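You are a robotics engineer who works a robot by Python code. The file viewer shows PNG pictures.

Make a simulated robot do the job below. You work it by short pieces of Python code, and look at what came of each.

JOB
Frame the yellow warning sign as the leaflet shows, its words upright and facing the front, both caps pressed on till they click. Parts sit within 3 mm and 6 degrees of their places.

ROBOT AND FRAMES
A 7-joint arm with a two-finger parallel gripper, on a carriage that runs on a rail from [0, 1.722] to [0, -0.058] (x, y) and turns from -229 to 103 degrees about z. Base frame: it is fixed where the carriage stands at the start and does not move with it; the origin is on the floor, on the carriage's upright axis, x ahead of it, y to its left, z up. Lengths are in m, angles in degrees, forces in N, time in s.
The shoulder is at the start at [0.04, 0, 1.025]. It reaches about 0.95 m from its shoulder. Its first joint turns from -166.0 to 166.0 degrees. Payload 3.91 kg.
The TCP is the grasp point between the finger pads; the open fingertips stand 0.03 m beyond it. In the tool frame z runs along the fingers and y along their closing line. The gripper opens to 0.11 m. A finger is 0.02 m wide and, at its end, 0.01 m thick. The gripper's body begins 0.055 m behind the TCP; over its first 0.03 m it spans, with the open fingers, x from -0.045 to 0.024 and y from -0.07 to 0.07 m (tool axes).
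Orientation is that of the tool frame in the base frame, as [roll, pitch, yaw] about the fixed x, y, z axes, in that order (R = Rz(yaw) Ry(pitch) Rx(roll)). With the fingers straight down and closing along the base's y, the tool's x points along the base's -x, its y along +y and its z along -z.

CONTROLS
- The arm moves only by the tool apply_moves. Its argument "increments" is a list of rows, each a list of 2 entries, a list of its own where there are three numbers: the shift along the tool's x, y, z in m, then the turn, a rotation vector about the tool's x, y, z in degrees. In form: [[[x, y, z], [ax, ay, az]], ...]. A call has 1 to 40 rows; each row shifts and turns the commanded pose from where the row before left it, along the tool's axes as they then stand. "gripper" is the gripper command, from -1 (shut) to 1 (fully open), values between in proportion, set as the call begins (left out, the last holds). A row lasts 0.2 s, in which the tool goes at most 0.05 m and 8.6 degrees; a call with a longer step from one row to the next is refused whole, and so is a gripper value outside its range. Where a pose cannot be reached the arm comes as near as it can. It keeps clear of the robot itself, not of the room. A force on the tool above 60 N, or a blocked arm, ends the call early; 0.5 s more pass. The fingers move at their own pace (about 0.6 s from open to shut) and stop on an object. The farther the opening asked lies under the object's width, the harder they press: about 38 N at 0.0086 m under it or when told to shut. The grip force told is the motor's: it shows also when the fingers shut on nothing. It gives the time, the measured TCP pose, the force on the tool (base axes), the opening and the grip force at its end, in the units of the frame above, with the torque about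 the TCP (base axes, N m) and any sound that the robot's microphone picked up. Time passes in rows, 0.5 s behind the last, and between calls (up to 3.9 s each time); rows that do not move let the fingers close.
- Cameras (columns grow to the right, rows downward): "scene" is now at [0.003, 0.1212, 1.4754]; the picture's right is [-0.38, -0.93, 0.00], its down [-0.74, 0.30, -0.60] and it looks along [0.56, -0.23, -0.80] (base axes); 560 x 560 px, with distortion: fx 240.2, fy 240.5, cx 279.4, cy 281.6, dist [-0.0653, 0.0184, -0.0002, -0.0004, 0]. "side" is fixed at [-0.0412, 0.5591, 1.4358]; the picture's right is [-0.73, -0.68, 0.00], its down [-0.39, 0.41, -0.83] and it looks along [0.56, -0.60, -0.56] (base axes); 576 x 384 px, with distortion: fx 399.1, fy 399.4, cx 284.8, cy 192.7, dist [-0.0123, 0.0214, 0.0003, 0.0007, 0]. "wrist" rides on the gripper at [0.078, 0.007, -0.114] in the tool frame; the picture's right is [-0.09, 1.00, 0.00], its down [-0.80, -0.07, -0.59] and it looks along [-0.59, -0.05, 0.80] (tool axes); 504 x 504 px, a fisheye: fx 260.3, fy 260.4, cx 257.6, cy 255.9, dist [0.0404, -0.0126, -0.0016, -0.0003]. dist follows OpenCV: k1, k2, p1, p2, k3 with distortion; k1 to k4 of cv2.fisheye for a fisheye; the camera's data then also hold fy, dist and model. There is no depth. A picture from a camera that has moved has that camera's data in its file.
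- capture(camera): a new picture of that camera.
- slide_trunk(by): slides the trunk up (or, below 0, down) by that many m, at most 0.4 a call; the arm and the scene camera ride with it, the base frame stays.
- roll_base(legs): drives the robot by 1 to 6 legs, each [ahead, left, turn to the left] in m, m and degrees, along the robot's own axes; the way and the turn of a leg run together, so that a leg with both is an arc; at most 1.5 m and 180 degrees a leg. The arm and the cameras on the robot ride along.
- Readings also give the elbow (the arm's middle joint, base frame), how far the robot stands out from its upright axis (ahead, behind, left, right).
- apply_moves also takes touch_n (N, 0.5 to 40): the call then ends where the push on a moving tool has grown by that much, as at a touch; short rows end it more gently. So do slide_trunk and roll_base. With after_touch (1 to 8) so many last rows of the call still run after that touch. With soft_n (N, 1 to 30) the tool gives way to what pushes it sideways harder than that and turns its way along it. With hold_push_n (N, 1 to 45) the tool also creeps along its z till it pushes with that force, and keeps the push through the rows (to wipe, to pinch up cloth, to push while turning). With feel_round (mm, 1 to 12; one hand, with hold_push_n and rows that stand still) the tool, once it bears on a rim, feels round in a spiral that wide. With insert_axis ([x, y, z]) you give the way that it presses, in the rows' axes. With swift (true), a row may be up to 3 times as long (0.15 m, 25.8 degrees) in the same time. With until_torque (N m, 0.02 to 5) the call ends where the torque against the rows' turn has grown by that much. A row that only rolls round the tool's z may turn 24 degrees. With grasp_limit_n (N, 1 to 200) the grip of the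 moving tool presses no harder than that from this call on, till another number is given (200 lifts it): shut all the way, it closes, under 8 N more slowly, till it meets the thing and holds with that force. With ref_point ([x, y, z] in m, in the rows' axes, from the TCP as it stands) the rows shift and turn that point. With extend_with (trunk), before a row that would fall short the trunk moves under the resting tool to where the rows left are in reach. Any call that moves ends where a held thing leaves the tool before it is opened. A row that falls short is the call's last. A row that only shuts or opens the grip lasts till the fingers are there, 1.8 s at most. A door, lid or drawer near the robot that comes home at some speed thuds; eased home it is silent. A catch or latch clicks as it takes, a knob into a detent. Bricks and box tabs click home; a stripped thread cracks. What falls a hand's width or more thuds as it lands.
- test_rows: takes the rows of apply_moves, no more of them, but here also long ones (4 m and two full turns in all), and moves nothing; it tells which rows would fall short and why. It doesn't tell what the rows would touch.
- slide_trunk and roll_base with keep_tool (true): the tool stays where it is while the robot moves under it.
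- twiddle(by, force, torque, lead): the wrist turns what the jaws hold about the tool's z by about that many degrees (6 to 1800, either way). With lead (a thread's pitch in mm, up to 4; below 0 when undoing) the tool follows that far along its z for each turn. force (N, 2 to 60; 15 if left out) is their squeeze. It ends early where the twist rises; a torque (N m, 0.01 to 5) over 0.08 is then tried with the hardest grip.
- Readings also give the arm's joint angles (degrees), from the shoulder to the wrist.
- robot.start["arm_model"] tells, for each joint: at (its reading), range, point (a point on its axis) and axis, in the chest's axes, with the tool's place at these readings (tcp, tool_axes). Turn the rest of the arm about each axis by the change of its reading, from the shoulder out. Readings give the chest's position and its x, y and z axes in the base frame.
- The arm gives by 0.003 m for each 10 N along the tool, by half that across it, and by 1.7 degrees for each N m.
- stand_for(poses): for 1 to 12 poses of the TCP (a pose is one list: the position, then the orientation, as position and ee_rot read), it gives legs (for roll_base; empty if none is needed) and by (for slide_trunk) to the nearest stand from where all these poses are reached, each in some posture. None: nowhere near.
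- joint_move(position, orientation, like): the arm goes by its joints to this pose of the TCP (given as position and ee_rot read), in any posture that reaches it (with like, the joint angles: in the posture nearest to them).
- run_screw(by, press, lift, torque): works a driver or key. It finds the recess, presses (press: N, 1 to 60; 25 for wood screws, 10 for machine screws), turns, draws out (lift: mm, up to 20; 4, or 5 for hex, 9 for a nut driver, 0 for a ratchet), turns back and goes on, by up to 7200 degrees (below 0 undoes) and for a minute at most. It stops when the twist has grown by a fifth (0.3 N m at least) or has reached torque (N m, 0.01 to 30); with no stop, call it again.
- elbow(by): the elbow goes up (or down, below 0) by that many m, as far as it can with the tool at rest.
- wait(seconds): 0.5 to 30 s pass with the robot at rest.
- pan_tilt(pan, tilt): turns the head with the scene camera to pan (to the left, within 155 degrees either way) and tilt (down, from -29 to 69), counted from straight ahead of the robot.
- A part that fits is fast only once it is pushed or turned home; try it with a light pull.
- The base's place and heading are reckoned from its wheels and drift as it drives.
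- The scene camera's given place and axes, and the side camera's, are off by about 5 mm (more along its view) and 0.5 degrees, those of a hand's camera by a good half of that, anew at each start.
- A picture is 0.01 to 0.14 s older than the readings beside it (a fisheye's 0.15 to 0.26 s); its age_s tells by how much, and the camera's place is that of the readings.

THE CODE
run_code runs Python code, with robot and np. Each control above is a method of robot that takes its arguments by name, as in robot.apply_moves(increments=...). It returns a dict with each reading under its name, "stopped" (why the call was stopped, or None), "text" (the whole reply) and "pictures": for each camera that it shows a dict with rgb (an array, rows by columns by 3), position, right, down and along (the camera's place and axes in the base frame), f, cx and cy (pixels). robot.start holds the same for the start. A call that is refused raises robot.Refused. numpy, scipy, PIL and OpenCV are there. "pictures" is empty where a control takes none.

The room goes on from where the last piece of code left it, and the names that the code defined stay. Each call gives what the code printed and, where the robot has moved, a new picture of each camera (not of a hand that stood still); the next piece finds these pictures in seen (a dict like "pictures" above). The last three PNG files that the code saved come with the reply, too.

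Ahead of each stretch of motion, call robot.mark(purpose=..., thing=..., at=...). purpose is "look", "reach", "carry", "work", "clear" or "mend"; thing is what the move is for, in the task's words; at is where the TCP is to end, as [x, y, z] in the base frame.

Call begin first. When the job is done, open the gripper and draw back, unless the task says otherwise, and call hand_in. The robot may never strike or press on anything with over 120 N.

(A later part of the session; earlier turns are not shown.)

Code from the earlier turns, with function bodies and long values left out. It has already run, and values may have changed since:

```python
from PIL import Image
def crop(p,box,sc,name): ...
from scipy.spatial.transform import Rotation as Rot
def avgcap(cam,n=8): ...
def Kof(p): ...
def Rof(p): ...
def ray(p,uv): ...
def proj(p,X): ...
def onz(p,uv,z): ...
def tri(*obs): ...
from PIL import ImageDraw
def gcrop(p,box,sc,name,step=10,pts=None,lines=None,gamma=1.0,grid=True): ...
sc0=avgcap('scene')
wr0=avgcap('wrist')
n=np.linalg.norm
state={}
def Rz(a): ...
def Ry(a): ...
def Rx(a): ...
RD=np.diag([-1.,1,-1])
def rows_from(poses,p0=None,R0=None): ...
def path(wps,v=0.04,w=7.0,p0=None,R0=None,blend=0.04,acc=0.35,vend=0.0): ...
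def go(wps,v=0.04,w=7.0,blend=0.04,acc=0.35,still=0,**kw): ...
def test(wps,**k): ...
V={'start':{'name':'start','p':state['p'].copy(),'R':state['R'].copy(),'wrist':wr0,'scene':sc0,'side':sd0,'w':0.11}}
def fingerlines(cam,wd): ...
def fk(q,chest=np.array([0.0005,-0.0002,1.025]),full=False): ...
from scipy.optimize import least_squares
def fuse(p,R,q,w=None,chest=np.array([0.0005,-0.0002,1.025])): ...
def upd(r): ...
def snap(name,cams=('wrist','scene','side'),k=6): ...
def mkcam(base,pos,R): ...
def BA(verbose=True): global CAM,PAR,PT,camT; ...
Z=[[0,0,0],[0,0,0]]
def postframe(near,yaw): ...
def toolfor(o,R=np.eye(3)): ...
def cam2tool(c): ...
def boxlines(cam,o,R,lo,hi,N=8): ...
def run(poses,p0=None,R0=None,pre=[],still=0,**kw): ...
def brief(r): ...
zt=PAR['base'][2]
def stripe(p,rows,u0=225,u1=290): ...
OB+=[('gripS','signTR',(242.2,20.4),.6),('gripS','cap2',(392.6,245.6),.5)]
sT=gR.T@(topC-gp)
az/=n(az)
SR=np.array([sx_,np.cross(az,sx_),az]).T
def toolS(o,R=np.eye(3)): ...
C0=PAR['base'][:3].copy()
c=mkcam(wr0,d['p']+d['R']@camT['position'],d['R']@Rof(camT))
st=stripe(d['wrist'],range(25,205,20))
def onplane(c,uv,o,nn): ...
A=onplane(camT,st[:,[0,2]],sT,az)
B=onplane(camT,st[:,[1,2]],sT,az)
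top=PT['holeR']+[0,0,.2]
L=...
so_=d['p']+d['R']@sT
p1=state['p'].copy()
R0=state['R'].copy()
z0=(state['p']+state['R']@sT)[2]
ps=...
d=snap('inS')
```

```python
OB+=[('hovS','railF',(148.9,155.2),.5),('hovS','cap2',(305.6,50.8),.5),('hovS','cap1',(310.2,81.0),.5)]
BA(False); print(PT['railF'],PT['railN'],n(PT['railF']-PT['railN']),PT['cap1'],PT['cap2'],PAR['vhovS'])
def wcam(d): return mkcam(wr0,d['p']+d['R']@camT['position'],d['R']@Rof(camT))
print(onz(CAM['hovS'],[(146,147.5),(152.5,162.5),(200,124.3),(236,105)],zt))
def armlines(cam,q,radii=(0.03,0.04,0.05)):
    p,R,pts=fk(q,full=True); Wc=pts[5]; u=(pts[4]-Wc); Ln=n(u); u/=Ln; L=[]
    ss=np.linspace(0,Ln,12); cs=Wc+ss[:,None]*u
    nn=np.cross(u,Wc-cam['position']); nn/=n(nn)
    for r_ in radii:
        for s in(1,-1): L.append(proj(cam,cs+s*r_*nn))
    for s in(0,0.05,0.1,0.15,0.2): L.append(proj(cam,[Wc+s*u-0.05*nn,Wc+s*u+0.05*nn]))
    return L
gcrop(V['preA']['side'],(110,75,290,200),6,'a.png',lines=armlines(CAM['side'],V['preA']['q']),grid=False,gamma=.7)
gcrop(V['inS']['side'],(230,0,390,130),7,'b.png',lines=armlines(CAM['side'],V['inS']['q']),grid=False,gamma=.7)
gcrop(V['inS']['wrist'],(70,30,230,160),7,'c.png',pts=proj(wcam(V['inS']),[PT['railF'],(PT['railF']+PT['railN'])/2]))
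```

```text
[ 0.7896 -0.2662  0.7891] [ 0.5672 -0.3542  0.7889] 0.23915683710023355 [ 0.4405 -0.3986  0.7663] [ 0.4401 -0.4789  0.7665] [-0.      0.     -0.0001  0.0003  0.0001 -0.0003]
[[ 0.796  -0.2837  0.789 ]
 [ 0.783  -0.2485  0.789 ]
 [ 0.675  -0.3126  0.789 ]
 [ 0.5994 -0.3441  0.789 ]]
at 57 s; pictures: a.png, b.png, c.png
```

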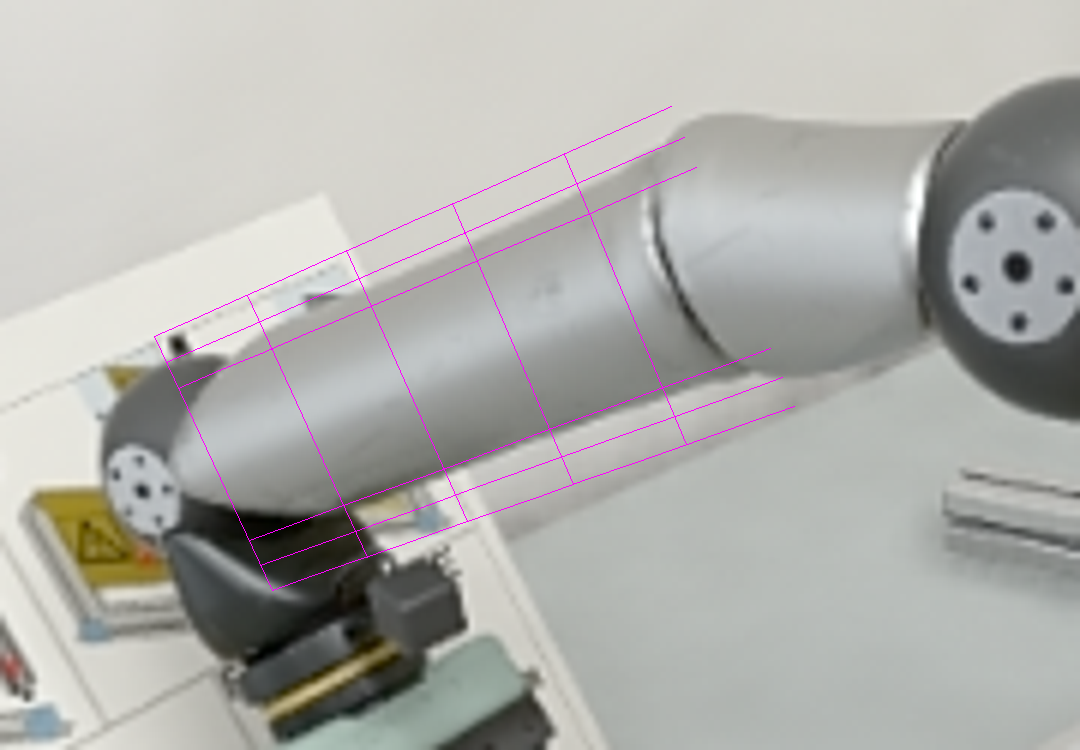

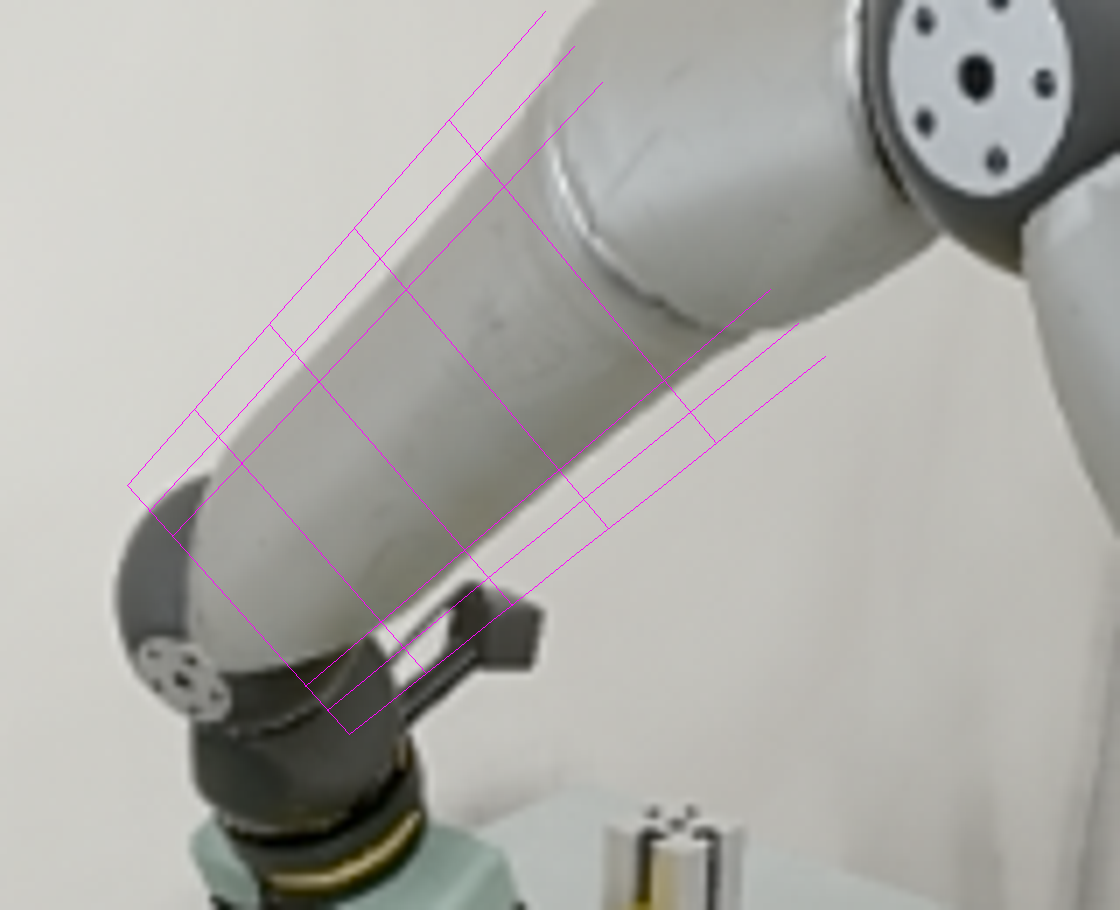

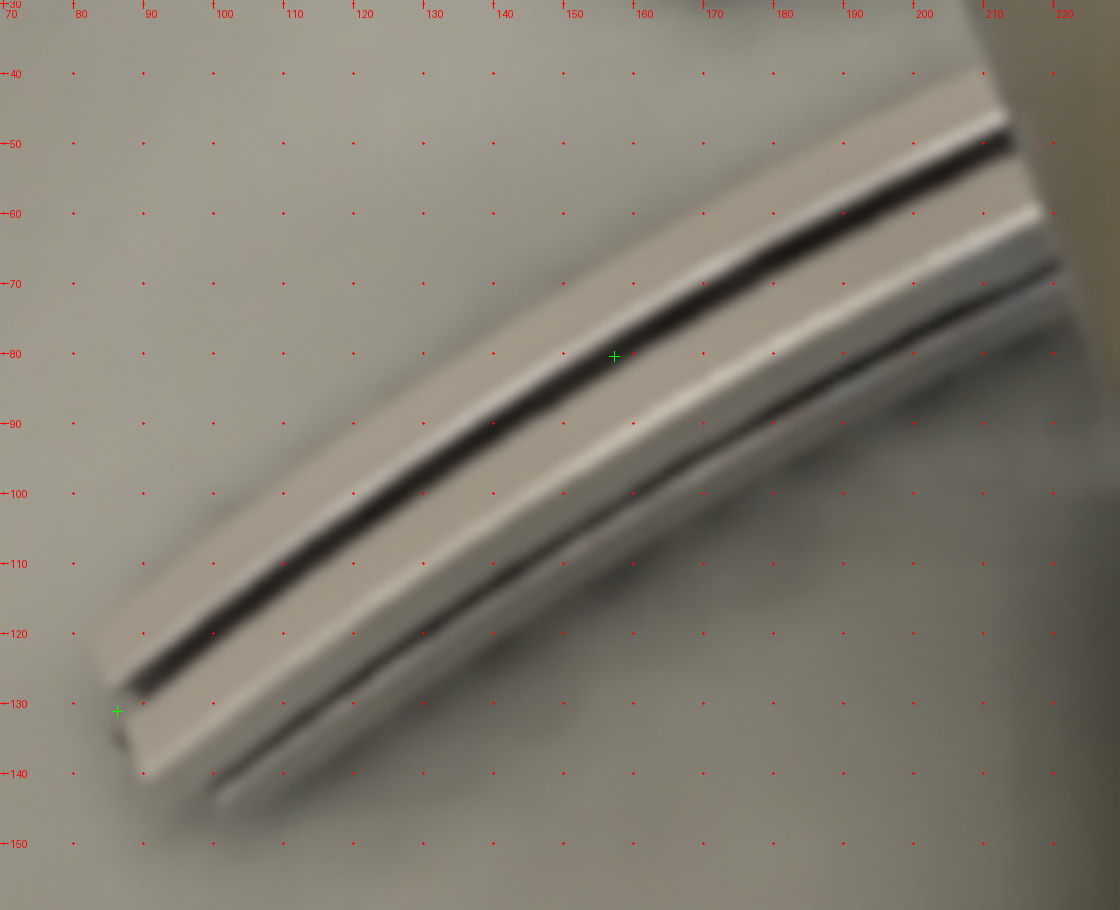

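```python
def ik(p,R,q3,q0,dz=0):
    ch=np.array([0.0005,-0.0002,1.025+dz])
    def f(x):
        q=np.r_[x[:2],q3,x[2:]]; a,b=fk(q,ch); return np.r_[a-p,0.3*Rot.from_matrix(b@R.T).as_rotvec()]
    s=least_squares(f,np.delete(np.array(q0,float),2)); return np.r_[s.x[:2],q3,s.x[2:]],n(s.fun)
def boxdist(P,lo,hi): return n(np.maximum(0,np.maximum(np.array(lo)-P,P-np.array(hi))),axis=1)
def clear(q,dz=0):
    p,R,pts=fk(q,np.array([0.0005,-0.0002,1.025+dz]),True); s=np.linspace(0,1,60)[:,None]
    lo=PT['holeR']+[-.02,-.02,0];hi=PT['holeR']+[.02,.02,.2]
    return boxdist(pts[5]+s*(pts[4]-pts[5]),lo,hi).min()-0.035,boxdist(pts[5]+s*(p-pts[5]),lo,hi).min()-.045
dr=PT['railF']-PT['railN']; yr=np.degrees(np.arctan2(dr[1],dr[0])); cR=(PT['railF']+PT['railN'])/2; print(yr,cR)
for dz in(0,0.12):
  for tilt in(0,-5,5):
    for z in(0.787,0.793):
        out=[]
        for q3 in(-25,-12,0,12,25):
            q,e=ik(np.r_[cR[:2],z],Rz(yr)@Ry(tilt)@RD,q3,[25,65,0,45,0,65,-45],dz); out.append(clear(q,dz)[0] if e<1e-4 else np.nan)
        print(dz,tilt,z,np.array(out),np.round(q,0))
```

```text
21.58046220679487 [ 0.6784 -0.3102  0.789 ]
0 0 0.787 [0.0155 0.016  0.0151 0.013  0.0103] [ 35.  72.  25.  46. -26.  66. -37.]
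0 0 0.793 [0.0201 0.0206 0.0197 0.0178 0.0151] [ 35.  72.  25.  47. -26.  66. -37.]
0 -5 0.787 [0.0115 0.0116 0.0113 0.0109 0.0101] [ 37.  70.  25.  52. -23.  59. -39.]
0 -5 0.793 [0.0159 0.0162 0.016  0.0155 0.0146] [ 37.  69.  25.  52. -23.  59. -39.]
0 5 0.787 [0.015  0.016  0.0154 0.0133 0.0096] [ 33.  75.  25.  39. -29.  73. -37.]
0 5 0.793 [0.0197 0.0207 0.0201 0.0181 0.0145] [ 33.  75.  25.  40. -29.  73. -37.]
0.12 0 0.787 [0.0228 0.0232 0.0223 0.0205 0.0179] [ 34.  86.  25.  37. -29.  61. -38.]
0.12 0 0.793 [0.0277 0.0281 0.0272 0.0256 0.023 ] [ 34.  85.  25.  38. -29.  61. -38.]
0.12 -5 0.787 [0.0182 0.0187 0.0187 0.0182 0.017 ] [ 36.  83.  25.  44. -26.  53. -39.]
0.12 -5 0.793 [0.0228 0.0234 0.0234 0.0229 0.0217] [ 36.  82.  25.  45. -26.  54. -39.]
0.12 5 0.787 [0.0203 0.0211 0.0205 0.0189 0.0161] [ 30.  90.  25.  27. -31.  70. -39.]
0.12 5 0.793 [0.0261 0.0269 0.0263 0.0247 0.0217] [ 31.  89.  25.  28. -31.  69. -38.]
at 57 s; pictures: none, as the robot has not moved
```

```python
RR=Rz(yr)@RD; gR_=np.r_[cR[:2],0.790]
p1=state['p'].copy();R0=state['R'].copy(); back=p1+[0,0,0.075]; Rb=Rx(8)@R0
ps1=[(p1,R0),(p1,R0)]+path([(back,Rb)],p0=p1,R0=R0,acc=0.5)
ps2=path([(np.array([0.672,-0.28,1.04]),Rz(yr+12)@RD),(np.r_[cR[:2],0.96],RR),(np.r_[cR[:2],0.84],RR)],p0=back,R0=Rb,blend=0.05)
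def toolpts(w):
    g=lambda xs,ys,zs:np.array(np.meshgrid(xs,ys,zs)).reshape(3,-1).T
    ls=np.linspace
    return np.vstack([g([-.01,.01],[w/2,w/2+.016,-w/2,-w/2-.016],ls(-.055,.03,8)),g(ls(-.045,.035,6),ls(-.072,.072,11),ls(-.11,-.055,4)),g(ls(.06,.12,5),ls(-.015,.028,4),ls(-.15,-.1,4))])
def toolclear(ps,w,extra=None):
    T=toolpts(w) if extra is None else extra; out=[]
    for p,R in ps:
        Q=p+T@R.T
        out.append(min([boxdist(Q,PT[h]+[-.02,-.02,-.04],PT[h]+[.02,.02,.2]).min() for h in('holeL','holeR')]+[boxdist(Q,C0+[-.003,-.127,0],C0+[.003,.127,.17]).min()]))
    return np.array(out)
tc=toolclear(ps1+ps2,0.072); print(tc)
t=robot.test_rows(increments=rows_from(ps1+ps2+[(gR_,RR)])); print(t['text'],len(ps1),len(ps2))
if 'every row' in t['text'] and tc.min()>0.02:
    robot.mark(purpose='clear',thing='yellow warning sign',at=back.tolist())
    r=run(ps1,gripper=0.3)
    if r['stopped'] is None:
        robot.mark(purpose='reach',thing='top rail',at=gR_.tolist())
        r=run(ps2,back,Rb,still=2)
        d=snap('preR')
        gcrop(d['wrist'],(100,0,480,310),3,'a.png',step=20,lines=boxlines(wcam(d),cR,Rz(yr),[-.1195,-.02,0],[.1195,.02,0],16))
        gcrop(d['side'],(225,40,400,250),5,'b.png')
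```

```text
[0.0238 0.0238 0.0321 0.0322 0.042  0.0485 0.0479 0.0441 0.0397 0.0389 0.0398 0.0436 0.0365 0.0355 0.0409 0.051  0.0599 0.0531 0.0387 0.0391 0.0381
 0.0381 0.0381]
every row is in reach 6 17
rows 6
clock: 59.2 | position: [0.5608, -0.1122, 1.0255] | ee_rot: [-179.7, -16.8, -90.0] | contact_force: [0.7, 0.5, 0.2] | moment: [-0.02, 0.02, 0.01] | gripper_width: 0.0716 | gripper_force: 0.1 | joint angles: [-1.0, 23.8, -8.9, 94.8, -14.9, 60.2, -89.9] | elbow: [0.2277, -0.0003, 1.3573] | chest position: [-0.0006, -0.0002, 1.0268] | stopped: None
err [ 0.0003  0.0003 -0.0013] [0.1223 0.0011 0.2285]
rows 19
clock: 63.2 | position: [0.6802, -0.31, 0.8397] | ee_rot: [179.8, -0.3, -158.4] | contact_force: [0.0, -0.3, -0.1] | mean force: [-0.15, 0.29, -0.01] | moment: [-0.03, -0.02, 0.06] | gripper_width: 0.0716 | gripper_force: 0.1 | joint angles: [21.2, 66.7, -12.4, 45.8, 12.1, 68.6, -52.3] | elbow: [0.3747, -0.1396, 1.1408] | chest position: [-0.0006, -0.0002, 1.0268] | stopped: None
err [ 0.0006 -0.0001  0.0001] [-0.0005  0.2456  0.0376]
fused [ 0.6792 -0.3103  0.84  ] [ 179.8894   -0.2172 -158.3875] cam [-0.0006 -0.0001  0.0005]
at 63 s; pictures: scene, wrist, side, a.png, b.png
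```

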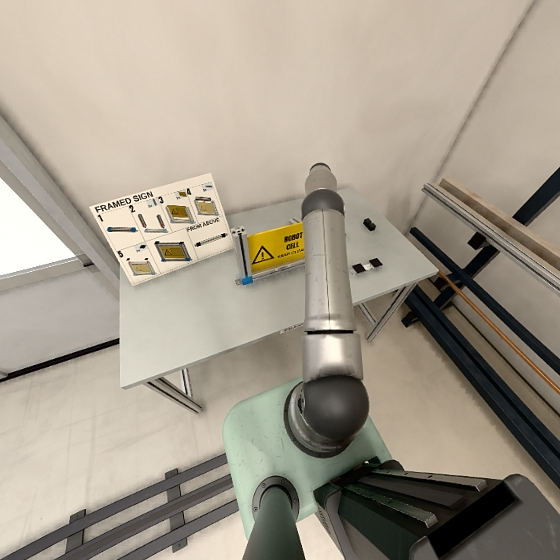

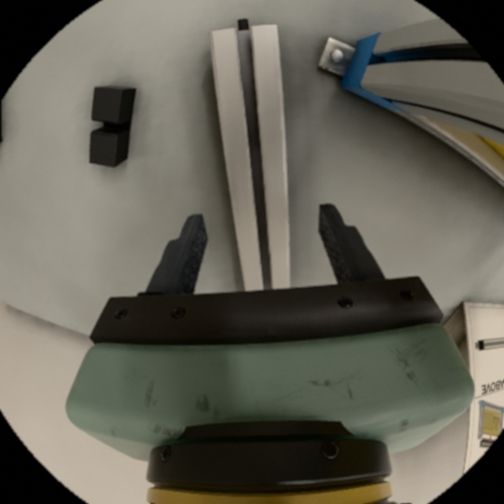

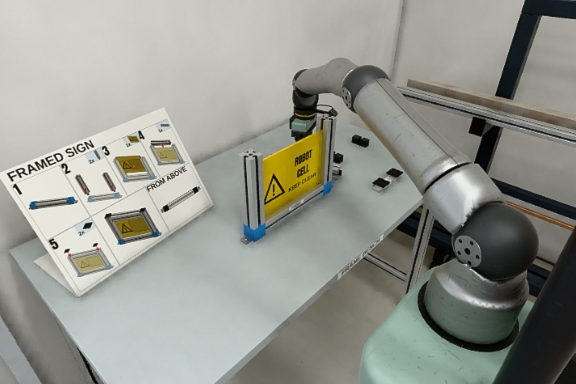

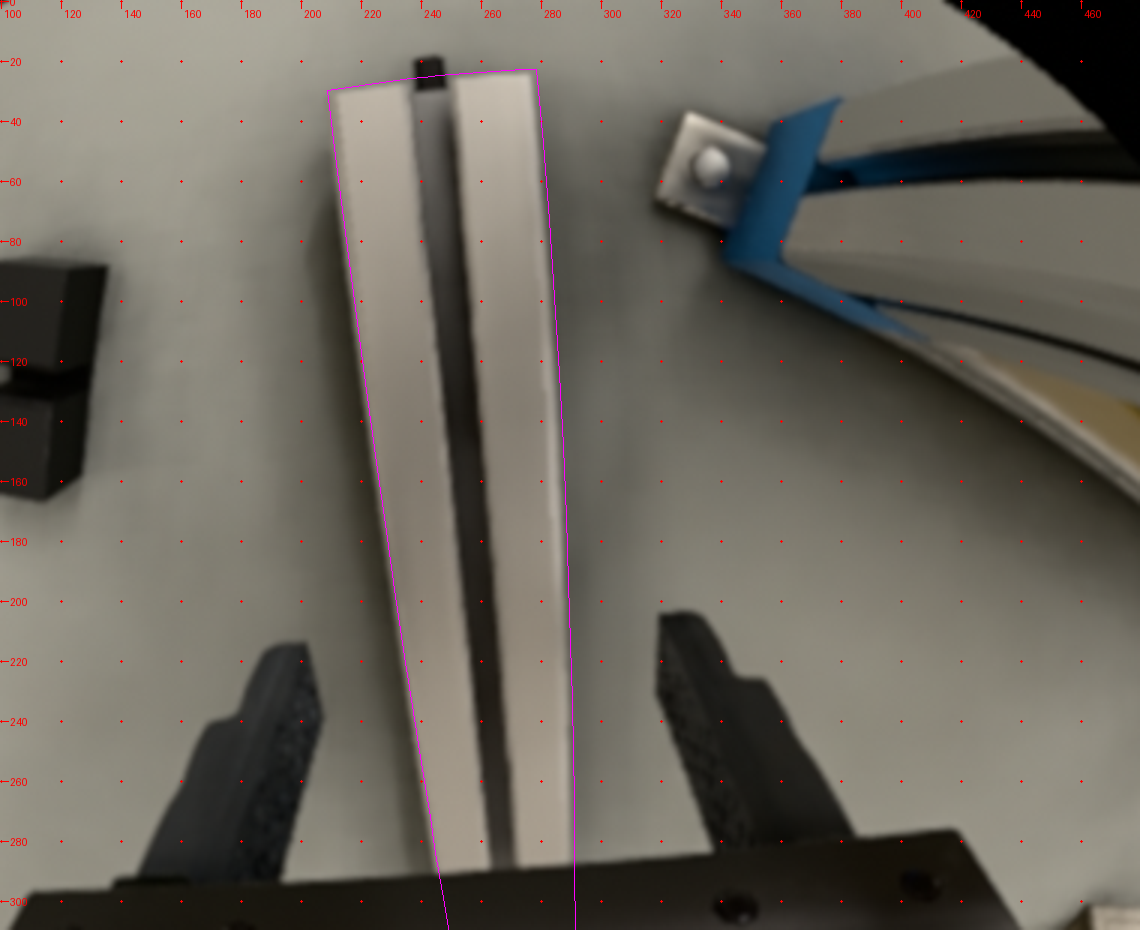

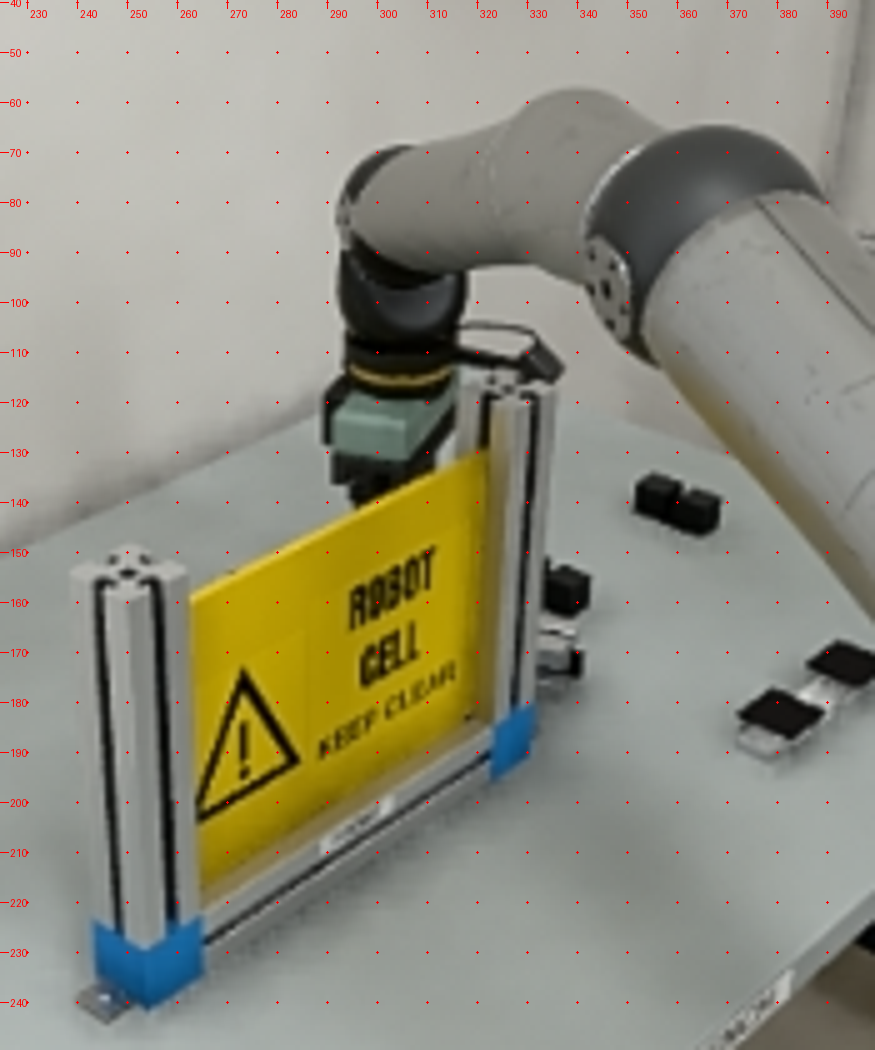

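```python
d=V['preR']
OB+=[('preR','railN',(243.4,25.6),.4)]
BA(False); print(PT['railF'],PT['railN'],n(PT['railF']-PT['railN']),PAR['vpreR'])
Q=onz(CAM['preR'],[(243.4,25.6),(254.7,150),(267.5,288)],zt); print(Q,np.degrees(np.arctan2(*(Q[2]-Q[0])[[1,0]])))
for sh in(0,0.015,0.02):
    g_=gR_+sh*RR[:,0]; q,e=ik(g_,RR,-12,d['q'])
    print(sh,clear(q),toolclear([(g_,RR),(g_+[0,0,.05],RR)],0.07),proj(camT,[[0.119-sh,0,0.001],[0.14-sh,0,0.046]]))
gcrop(d['wrist'],(200,5,290,60),12,'a.png',gamma=.7)
```

```text
[ 0.7895 -0.2662  0.789 ] [ 0.5674 -0.3542  0.7888] 0.23895139706471327 [-0.0001 -0.0001  0.     -0.0001  0.0001  0.0001]
[[ 0.5675 -0.3541  0.789 ]
 [ 0.641  -0.3259  0.789 ]
 [ 0.7513 -0.2822  0.789 ]] 21.370159708853322
0 (np.float64(0.018338177553864694), np.float64(0.0581624913049542)) [0.0381 0.0381] [[237.0611   1.4537]
 [238.9949  -7.4185]]
0.015 (np.float64(0.015232064314242719), np.float64(0.04710809873728494)) [0.0251 0.0251] [[240.5886  33.8348]
 [241.483   15.2692]]
0.02 (np.float64(0.013997070204011107), np.float64(0.04368126960538157)) [0.0205 0.0205] [[241.7916  45.0471]
 [242.3293  23.1085]]
at 63 s; pictures: a.png
```

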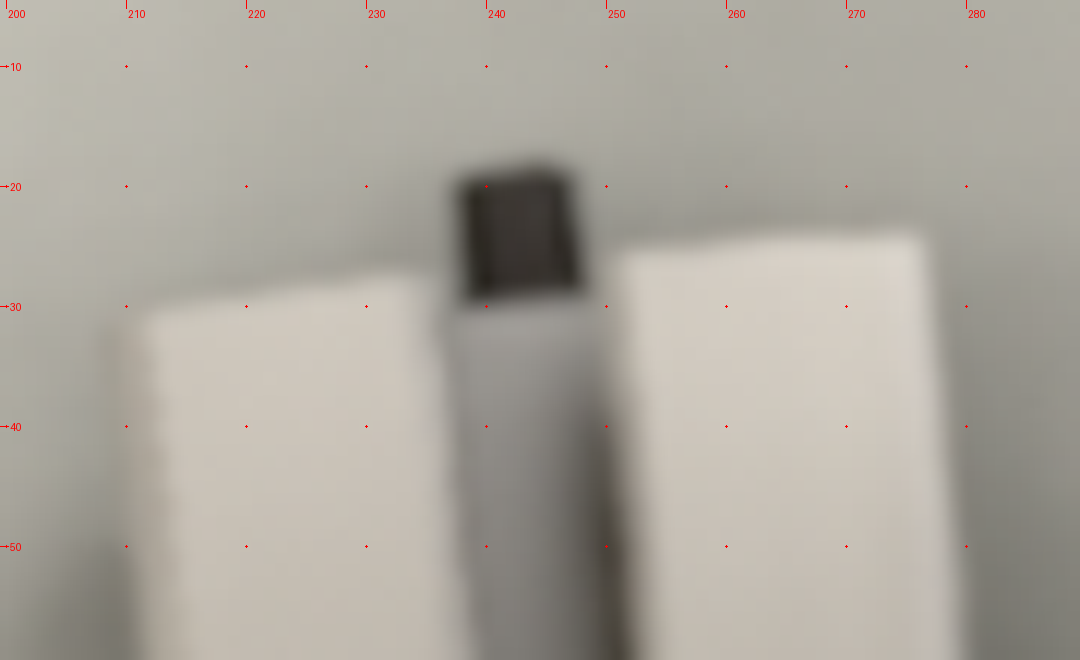

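```python
yr=21.45; RR=Rz(yr)@RD; cR=PT['railN']+Rz(yr)@[0.1193,0,0]
gR_=np.r_[cR[:2],0.791]+0.017*RR[:,0]
robot.mark(purpose='reach',thing='top rail',at=gR_.tolist())
r=go([(gR_,RR)],v=0.012,acc=0.5,still=2)
d=snap('atR')
if r['stopped'] is None and n(state['p']-gR_)<0.003:
    r=upd(robot.apply_moves(increments=[Z,Z],gripper=-1)); brief(r)
    d=snap('gripR')
gcrop(d['wrist'],(100,0,480,310),3,'a.png',step=20,lines=boxlines(wcam(d),cR,Rz(yr),[-.1193,-.02,0],[.1193,.02,0],16))
gcrop(d['side'],(225,40,400,250),5,'b.png')
```

```text
rows 9
clock: 65.1 | position: [0.6625, -0.3175, 0.7906] | ee_rot: [-179.7, 0.2, -158.4] | contact_force: [0.6, 0.3, -0.4] | mean force: [0.03, -0.39, -0.33] | moment: [0.01, -0.01, -0.01] | gripper_width: 0.0716 | gripper_force: 0.0 | joint angles: [21.1, 67.8, -13.7, 52.3, 14.5, 60.9, -55.0] | elbow: [0.3772, -0.1405, 1.1337] | chest position: [-0.0002, 0.0007, 1.0275] | stopped: None
err [-0.0003  0.0005 -0.0001] [-0.197  -0.3143  0.1197]
fused [ 0.6626 -0.316   0.7909] [-179.705     0.2274 -158.42  ] cam [-0.001   0.0006  0.0002]
clock: 65.9 | position: [0.6625, -0.3175, 0.7906] | ee_rot: [-179.8, 0.2, -158.4] | contact_force: [-0.4, -0.9, 0.3] | mean force: [-0.16, -0.02, -0.27] | moment: [-0.05, 0.16, -0.04] | gripper_width: 0.0399 | gripper_force: 37.8 | joint angles: [21.1, 67.9, -13.6, 52.2, 14.5, 61.1, -55.1] | elbow: [0.3729, -0.1422, 1.138] | chest position: [-0.0002, 0.0006, 1.0275] | stopped: None
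fused [ 0.6625 -0.3155  0.7904] [-179.8708    0.1878 -158.3424] cam [-0.0007 -0.0001 -0.    ]
at 66 s; pictures: scene, wrist, side, a.png, b.png
```

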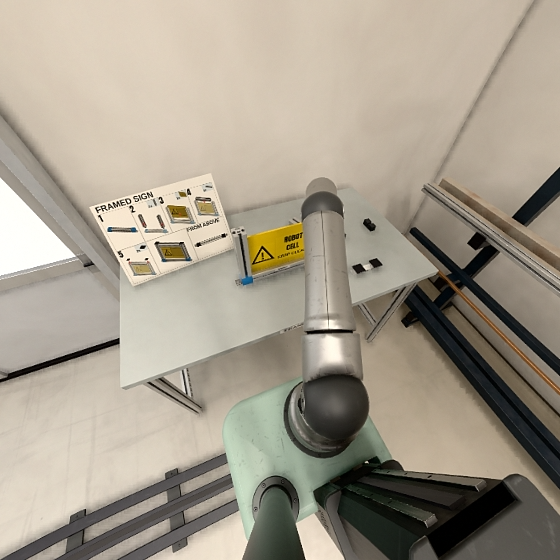

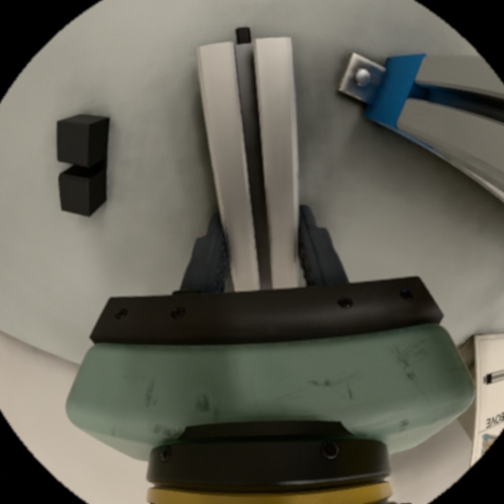

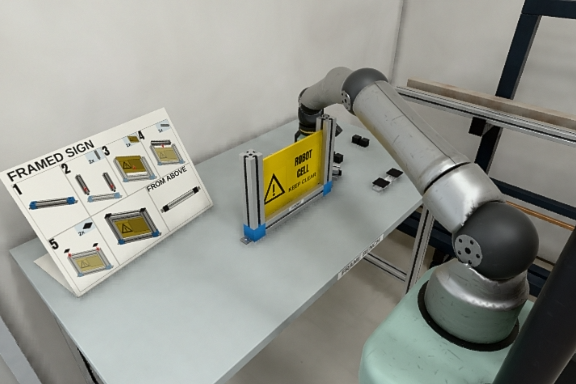

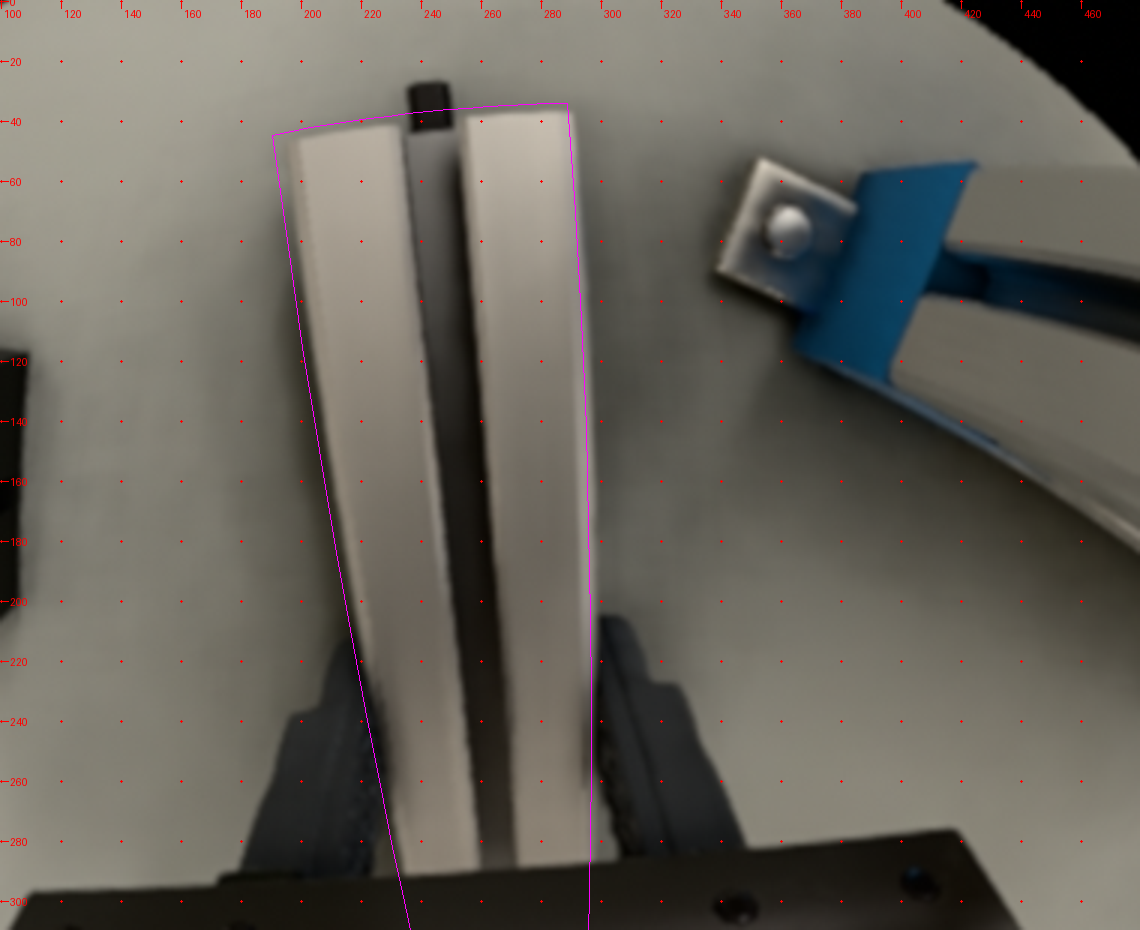

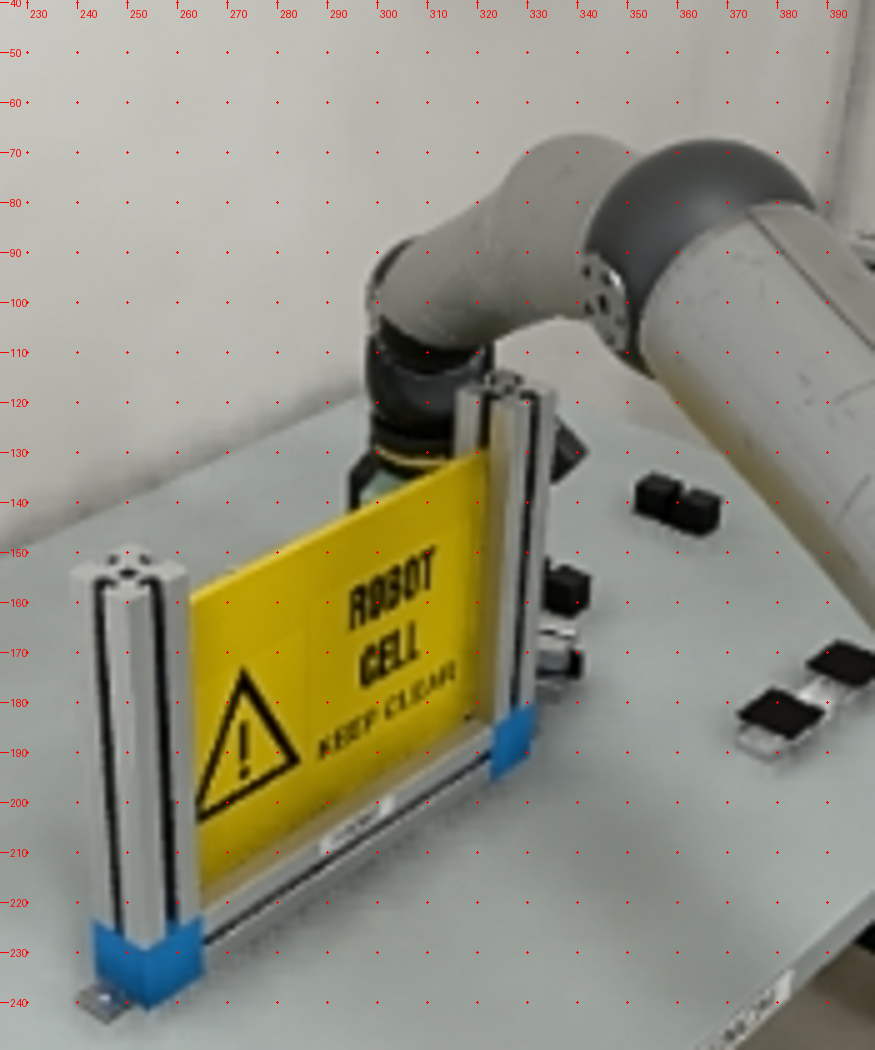

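```python
d=V['gripR']; rz=d['R'].T@[0,0,1.]; rz[1]=0; rz/=n(rz); RLR=np.array([[0,-1.,0],np.cross(rz,[0,-1.,0]),rz]).T
o_=d['R'].T@(np.r_[d['p'][:2],zt]-d['p'])
E=onplane(camT,[(243.7,38.6),(265.6,289)],o_,rz); print(E,RLR)
HL=0.1193
rT=E[0]*[1,0,1]+RLR[:,1]*HL; print(rT)
def toolR(o,R=np.eye(3)):
    Rt=R@RLR.T; return np.array(o)-Rt@rT,Rt
C0=PAR['base'][:3].copy(); ztop=C0[2]+0.2
hov=toolR([C0[0],C0[1],ztop+0.046]); fin=toolR([C0[0],C0[1],ztop])
p1=state['p'].copy();R0=state['R'].copy()
wp=[(p1+[0.004,0,0.15],R0),(np.array([0.655,-0.275,1.06]),Rz(55)@RD),(hov[0]+[0.006,-0.008,0.03],hov[1]),hov]
ps=path(wp,v=0.035,blend=0.05)
railpts=rT+np.array(np.meshgrid([-.02,.02],np.linspace(-.127,.127,30),[-.04,0])).reshape(3,-1).T@RLR.T
print(toolclear(ps,0.04),toolclear(ps,0.04,railpts))
t=robot.test_rows(increments=rows_from(ps+[fin])); print(t['text'])
if 'every row' in t['text'] and toolclear(ps,0.04).min()>0.015:
    robot.mark(purpose='carry',thing='top rail',at=fin[0].tolist())
    r=run(ps,still=2)
    d=snap('hovT'); c=wcam(d); top=PT['holeR']+[0,0,.2]
    L=boxlines(c,top,np.eye(3),[-.02,-.02,0],[.02,.02,0])+boxlines(c,top,np.eye(3),[-.004,-.02,0],[.004,.02,0])+boxlines(c,top,np.eye(3),[-.02,-.004,0],[.02,.004,0])
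    gcrop(d['wrist'],(185,0,305,70),9,'a.png',lines=L+boxlines(camT,rT,RLR,[-.02,-HL,0],[.02,HL,0],16),gamma=.8)
    gcrop(d['side'],(225,60,355,180),8.5,'b.png',lines=boxlines(CAM['side'],d['p']+d['R']@rT,d['R']@RLR,[-.02,-HL,-.04],[.02,HL,0]))
    gcrop(d['scene'],(222,190,282,250),14,'c.png',lines=boxlines(CAM['scene'],d['p']+d['R']@rT,d['R']@RLR,[-.02,-HL,-.04],[.02,HL,0]))
    for s in(1,-1): print('end',d['p']+d['R']@(rT+RLR@[0,s*HL,-.04]),C0[1]+s*.12)
```

```text
[[ 0.1018  0.001   0.0011]
 [-0.0321 -0.0004  0.0015]] [[ 0.     -1.     -0.0033]
 [-1.      0.      0.    ]
 [ 0.      0.0033 -1.    ]]
[-0.0175  0.      0.0015]
[0.0229 0.0234 0.0242 0.0251 0.0254 0.0243 0.0401 0.0513 0.0464 0.0463 0.047  0.0451 0.0505 0.0646 0.0765 0.0701 0.0554 0.0503] [0.0452 0.0453 0.0456 0.0459 0.0462 0.0461 0.0452 0.0438 0.0419 0.0392 0.0364 0.0325 0.0327 0.0339 0.0352 0.0277 0.0117 0.006 ]
every row is in reach
rows 20
clock: 70.0 | position: [0.5602, -0.1364, 1.0364] | ee_rot: [179.8, 0.0, -90.4] | contact_force: [0.0, -0.3, -1.7] | mean force: [-0.08, -0.11, -3.46] | moment: [-0.06, -0.01, 0.0] | gripper_width: 0.0399 | gripper_force: 37.5 | joint angles: [12.8, 25.1, -2.5, 89.2, 1.1, 66.0, -105.2] | elbow: [0.2296, -0.0477, 1.3547] | chest position: [0.0004, -0.0002, 1.0263] | stopped: None
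err [ 0.0004 -0.0007 -0.0005] [-0.1777  0.2504 -0.3433]
fused [ 0.5608 -0.1363  1.0361] [179.7497   0.034  -90.3474] cam [-0.0004 -0.0005 -0.0002]
end [0.5615 0.0005 0.9943] 0.0018681749768218459
end [ 0.5601 -0.2381  0.995 ] -0.23813182502317815
at 70 s; pictures: scene, wrist, side, a.png, b.png, c.png
```

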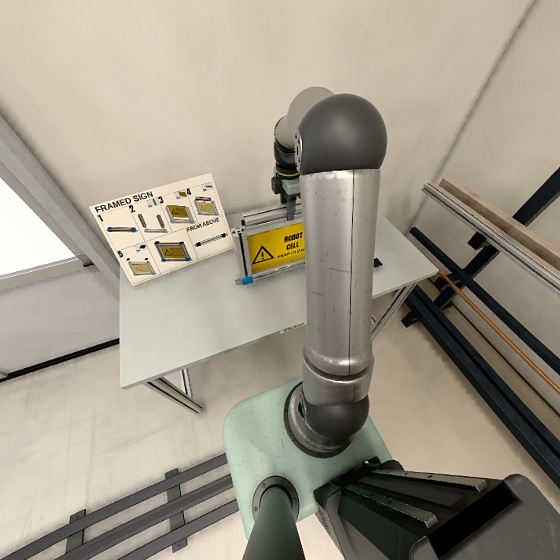

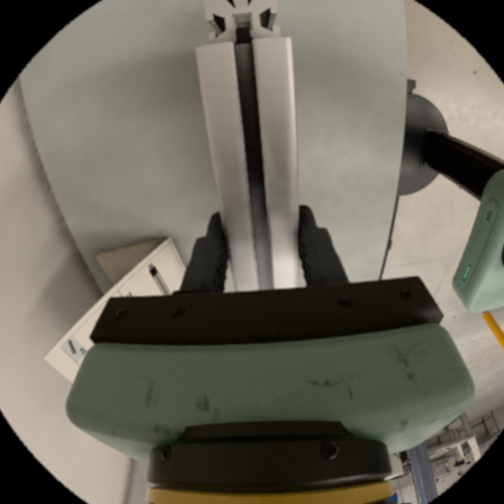

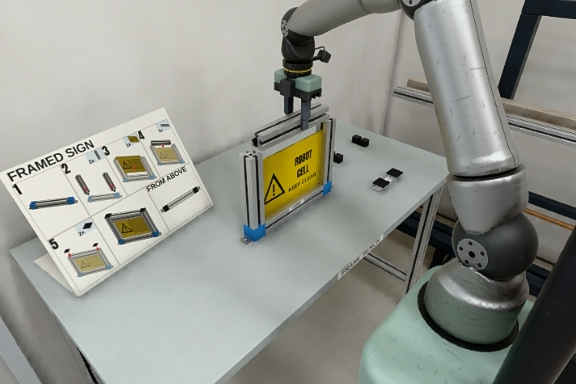

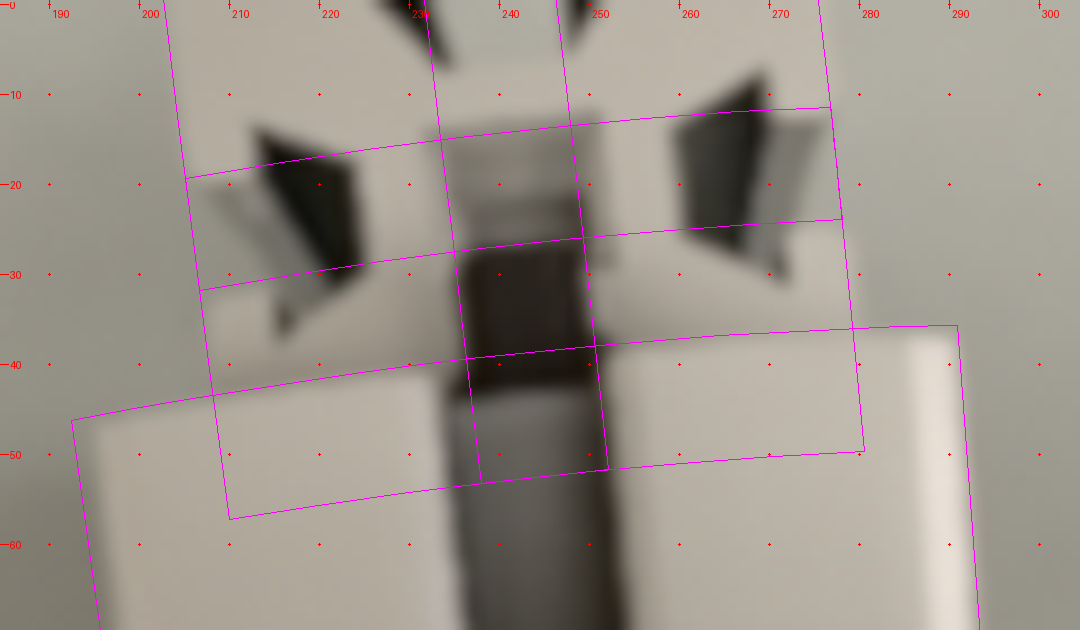

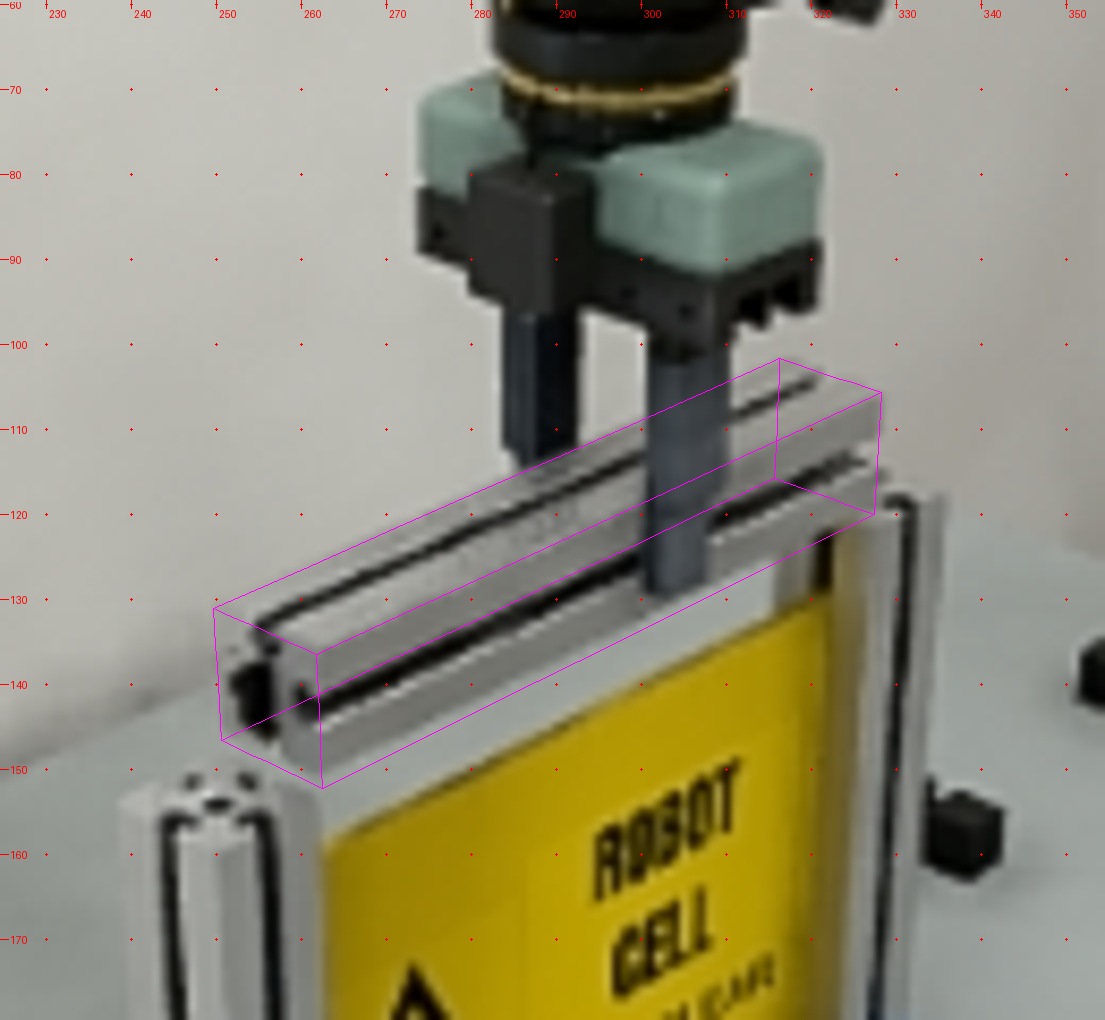

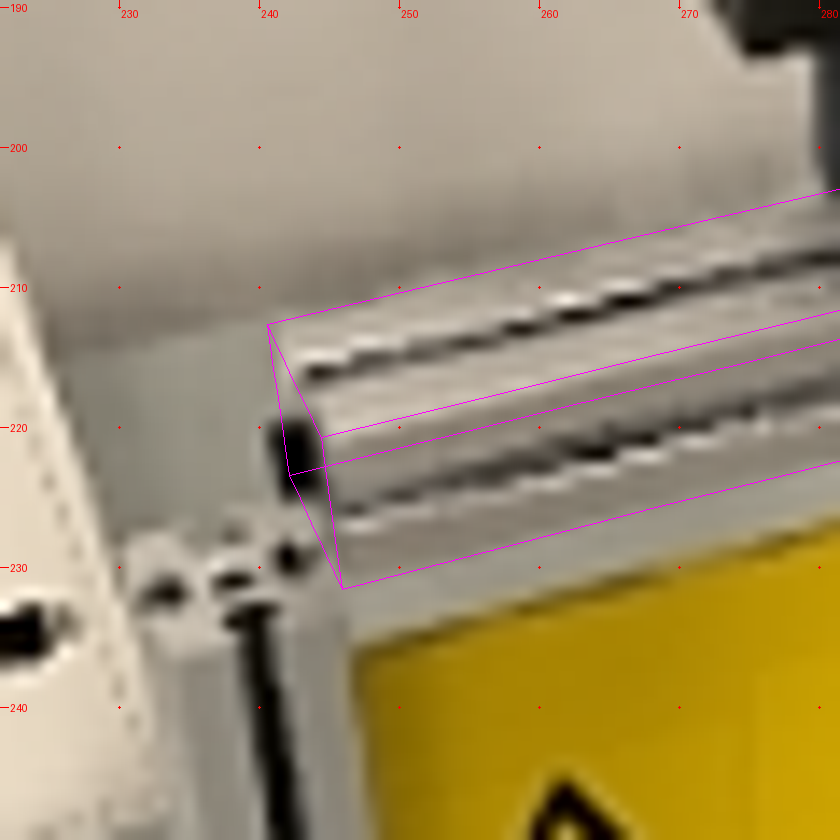

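```python
from scipy.ndimage import map_coordinates
def rectify(cam,rgb,o,R,xr,yr_,res=0.0002):
    xs=np.arange(xr[0],xr[1]+1e-9,res); ys=np.arange(yr_[0],yr_[1]+1e-9,res)
    X,Y=np.meshgrid(xs,ys); Pp=np.array(o)+np.c_[X.ravel(),Y.ravel(),0*X.ravel()]@R.T
    uv=proj(cam,Pp)
    return xs,ys,np.stack([map_coordinates(rgb[...,k],[uv[:,1],uv[:,0]],order=3).reshape(X.shape) for k in range(3)],-1)
def saverect(xs,ys,im,name,gx=(),gy=(),sc=1,gamma=.8):
    I=Image.fromarray(np.clip(255*(np.clip(im,0,255)/255)**gamma,0,255).astype(np.uint8)); I=I.resize((I.width*sc,I.height*sc),Image.BICUBIC); D=ImageDraw.Draw(I); rs=xs[1]-xs[0]
    for x in gx: u=((x-xs[0])/rs+.5)*sc; D.line([(u,0),(u,I.height)],fill=(255,0,255))
    for y in gy: v=((y-ys[0])/rs+.5)*sc; D.line([(0,v),(I.width,v)],fill=(255,0,255))
    I.save(name)
d=V['hovT']
xs,ys,im=rectify(camT,d['wrist']['rgb'],rT,RLR,(-.03,.03),(-.13,.02))
saverect(xs,ys,im,'a.png',(-.02,-.004,.004,.02),(-HL,),2)
g_=im.mean(2)
for y0 in(-.115,-.1,-.08,-.06,-.04,-.02,0,0.008):
    pr=g_[(ys>y0-.003)&(ys<y0+.003)].mean(0); gr=np.gradient(pr)
    def pk(a,b,s):
        m=(xs>a)&(xs<b); wgt=np.clip(s*gr[m],0,None); wgt=np.clip(wgt-wgt.max()*.5,0,None); return (xs[m]*wgt).sum()/wgt.sum()*1000
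    print(y0,np.round([pk(-.023,-.018,1),pk(-.006,-.002,-1),pk(.002,.006,1),pk(.017,.023,-1)],2))
for a_,b_ in((-.016,-.007),(.007,.016)):
    pr=g_[:,(xs>a_)&(xs<b_)].mean(1); gr=np.gradient(pr); m=(ys>-.1215)&(ys<-.117); print(ys[m][gr[m].argmax()])
xs,ys,im=rectify(wcam(d),d['wrist']['rgb'],PT['holeR']+[0,0,.2],np.eye(3),(-.025,.025),(-.02,.02),0.0001)
saverect(xs,ys,im,'b.png',(-.02,-.01,-.005,.005,.01,.02),(-.01,-.004,.004),2)
```

```text
-0.115 [-19.79  -4.19   3.44  19.08]
-0.1 [-19.66  -4.12   3.42  19.19]
-0.08 [-19.49  -3.94   3.42  19.17]
-0.06 [-19.17  -3.85   3.67  19.15]
-0.04 [-19.99  -3.79   4.21  19.84]
-0.02 [-19.29  -4.91   4.87  17.9 ]
0 [-22.07  -4.78   4.67  22.73]
0.008 [-22.67  -4.69   4.87  17.76]
-0.11879999999999968
-0.11899999999999969
at 70 s; pictures: a.png, b.png
```

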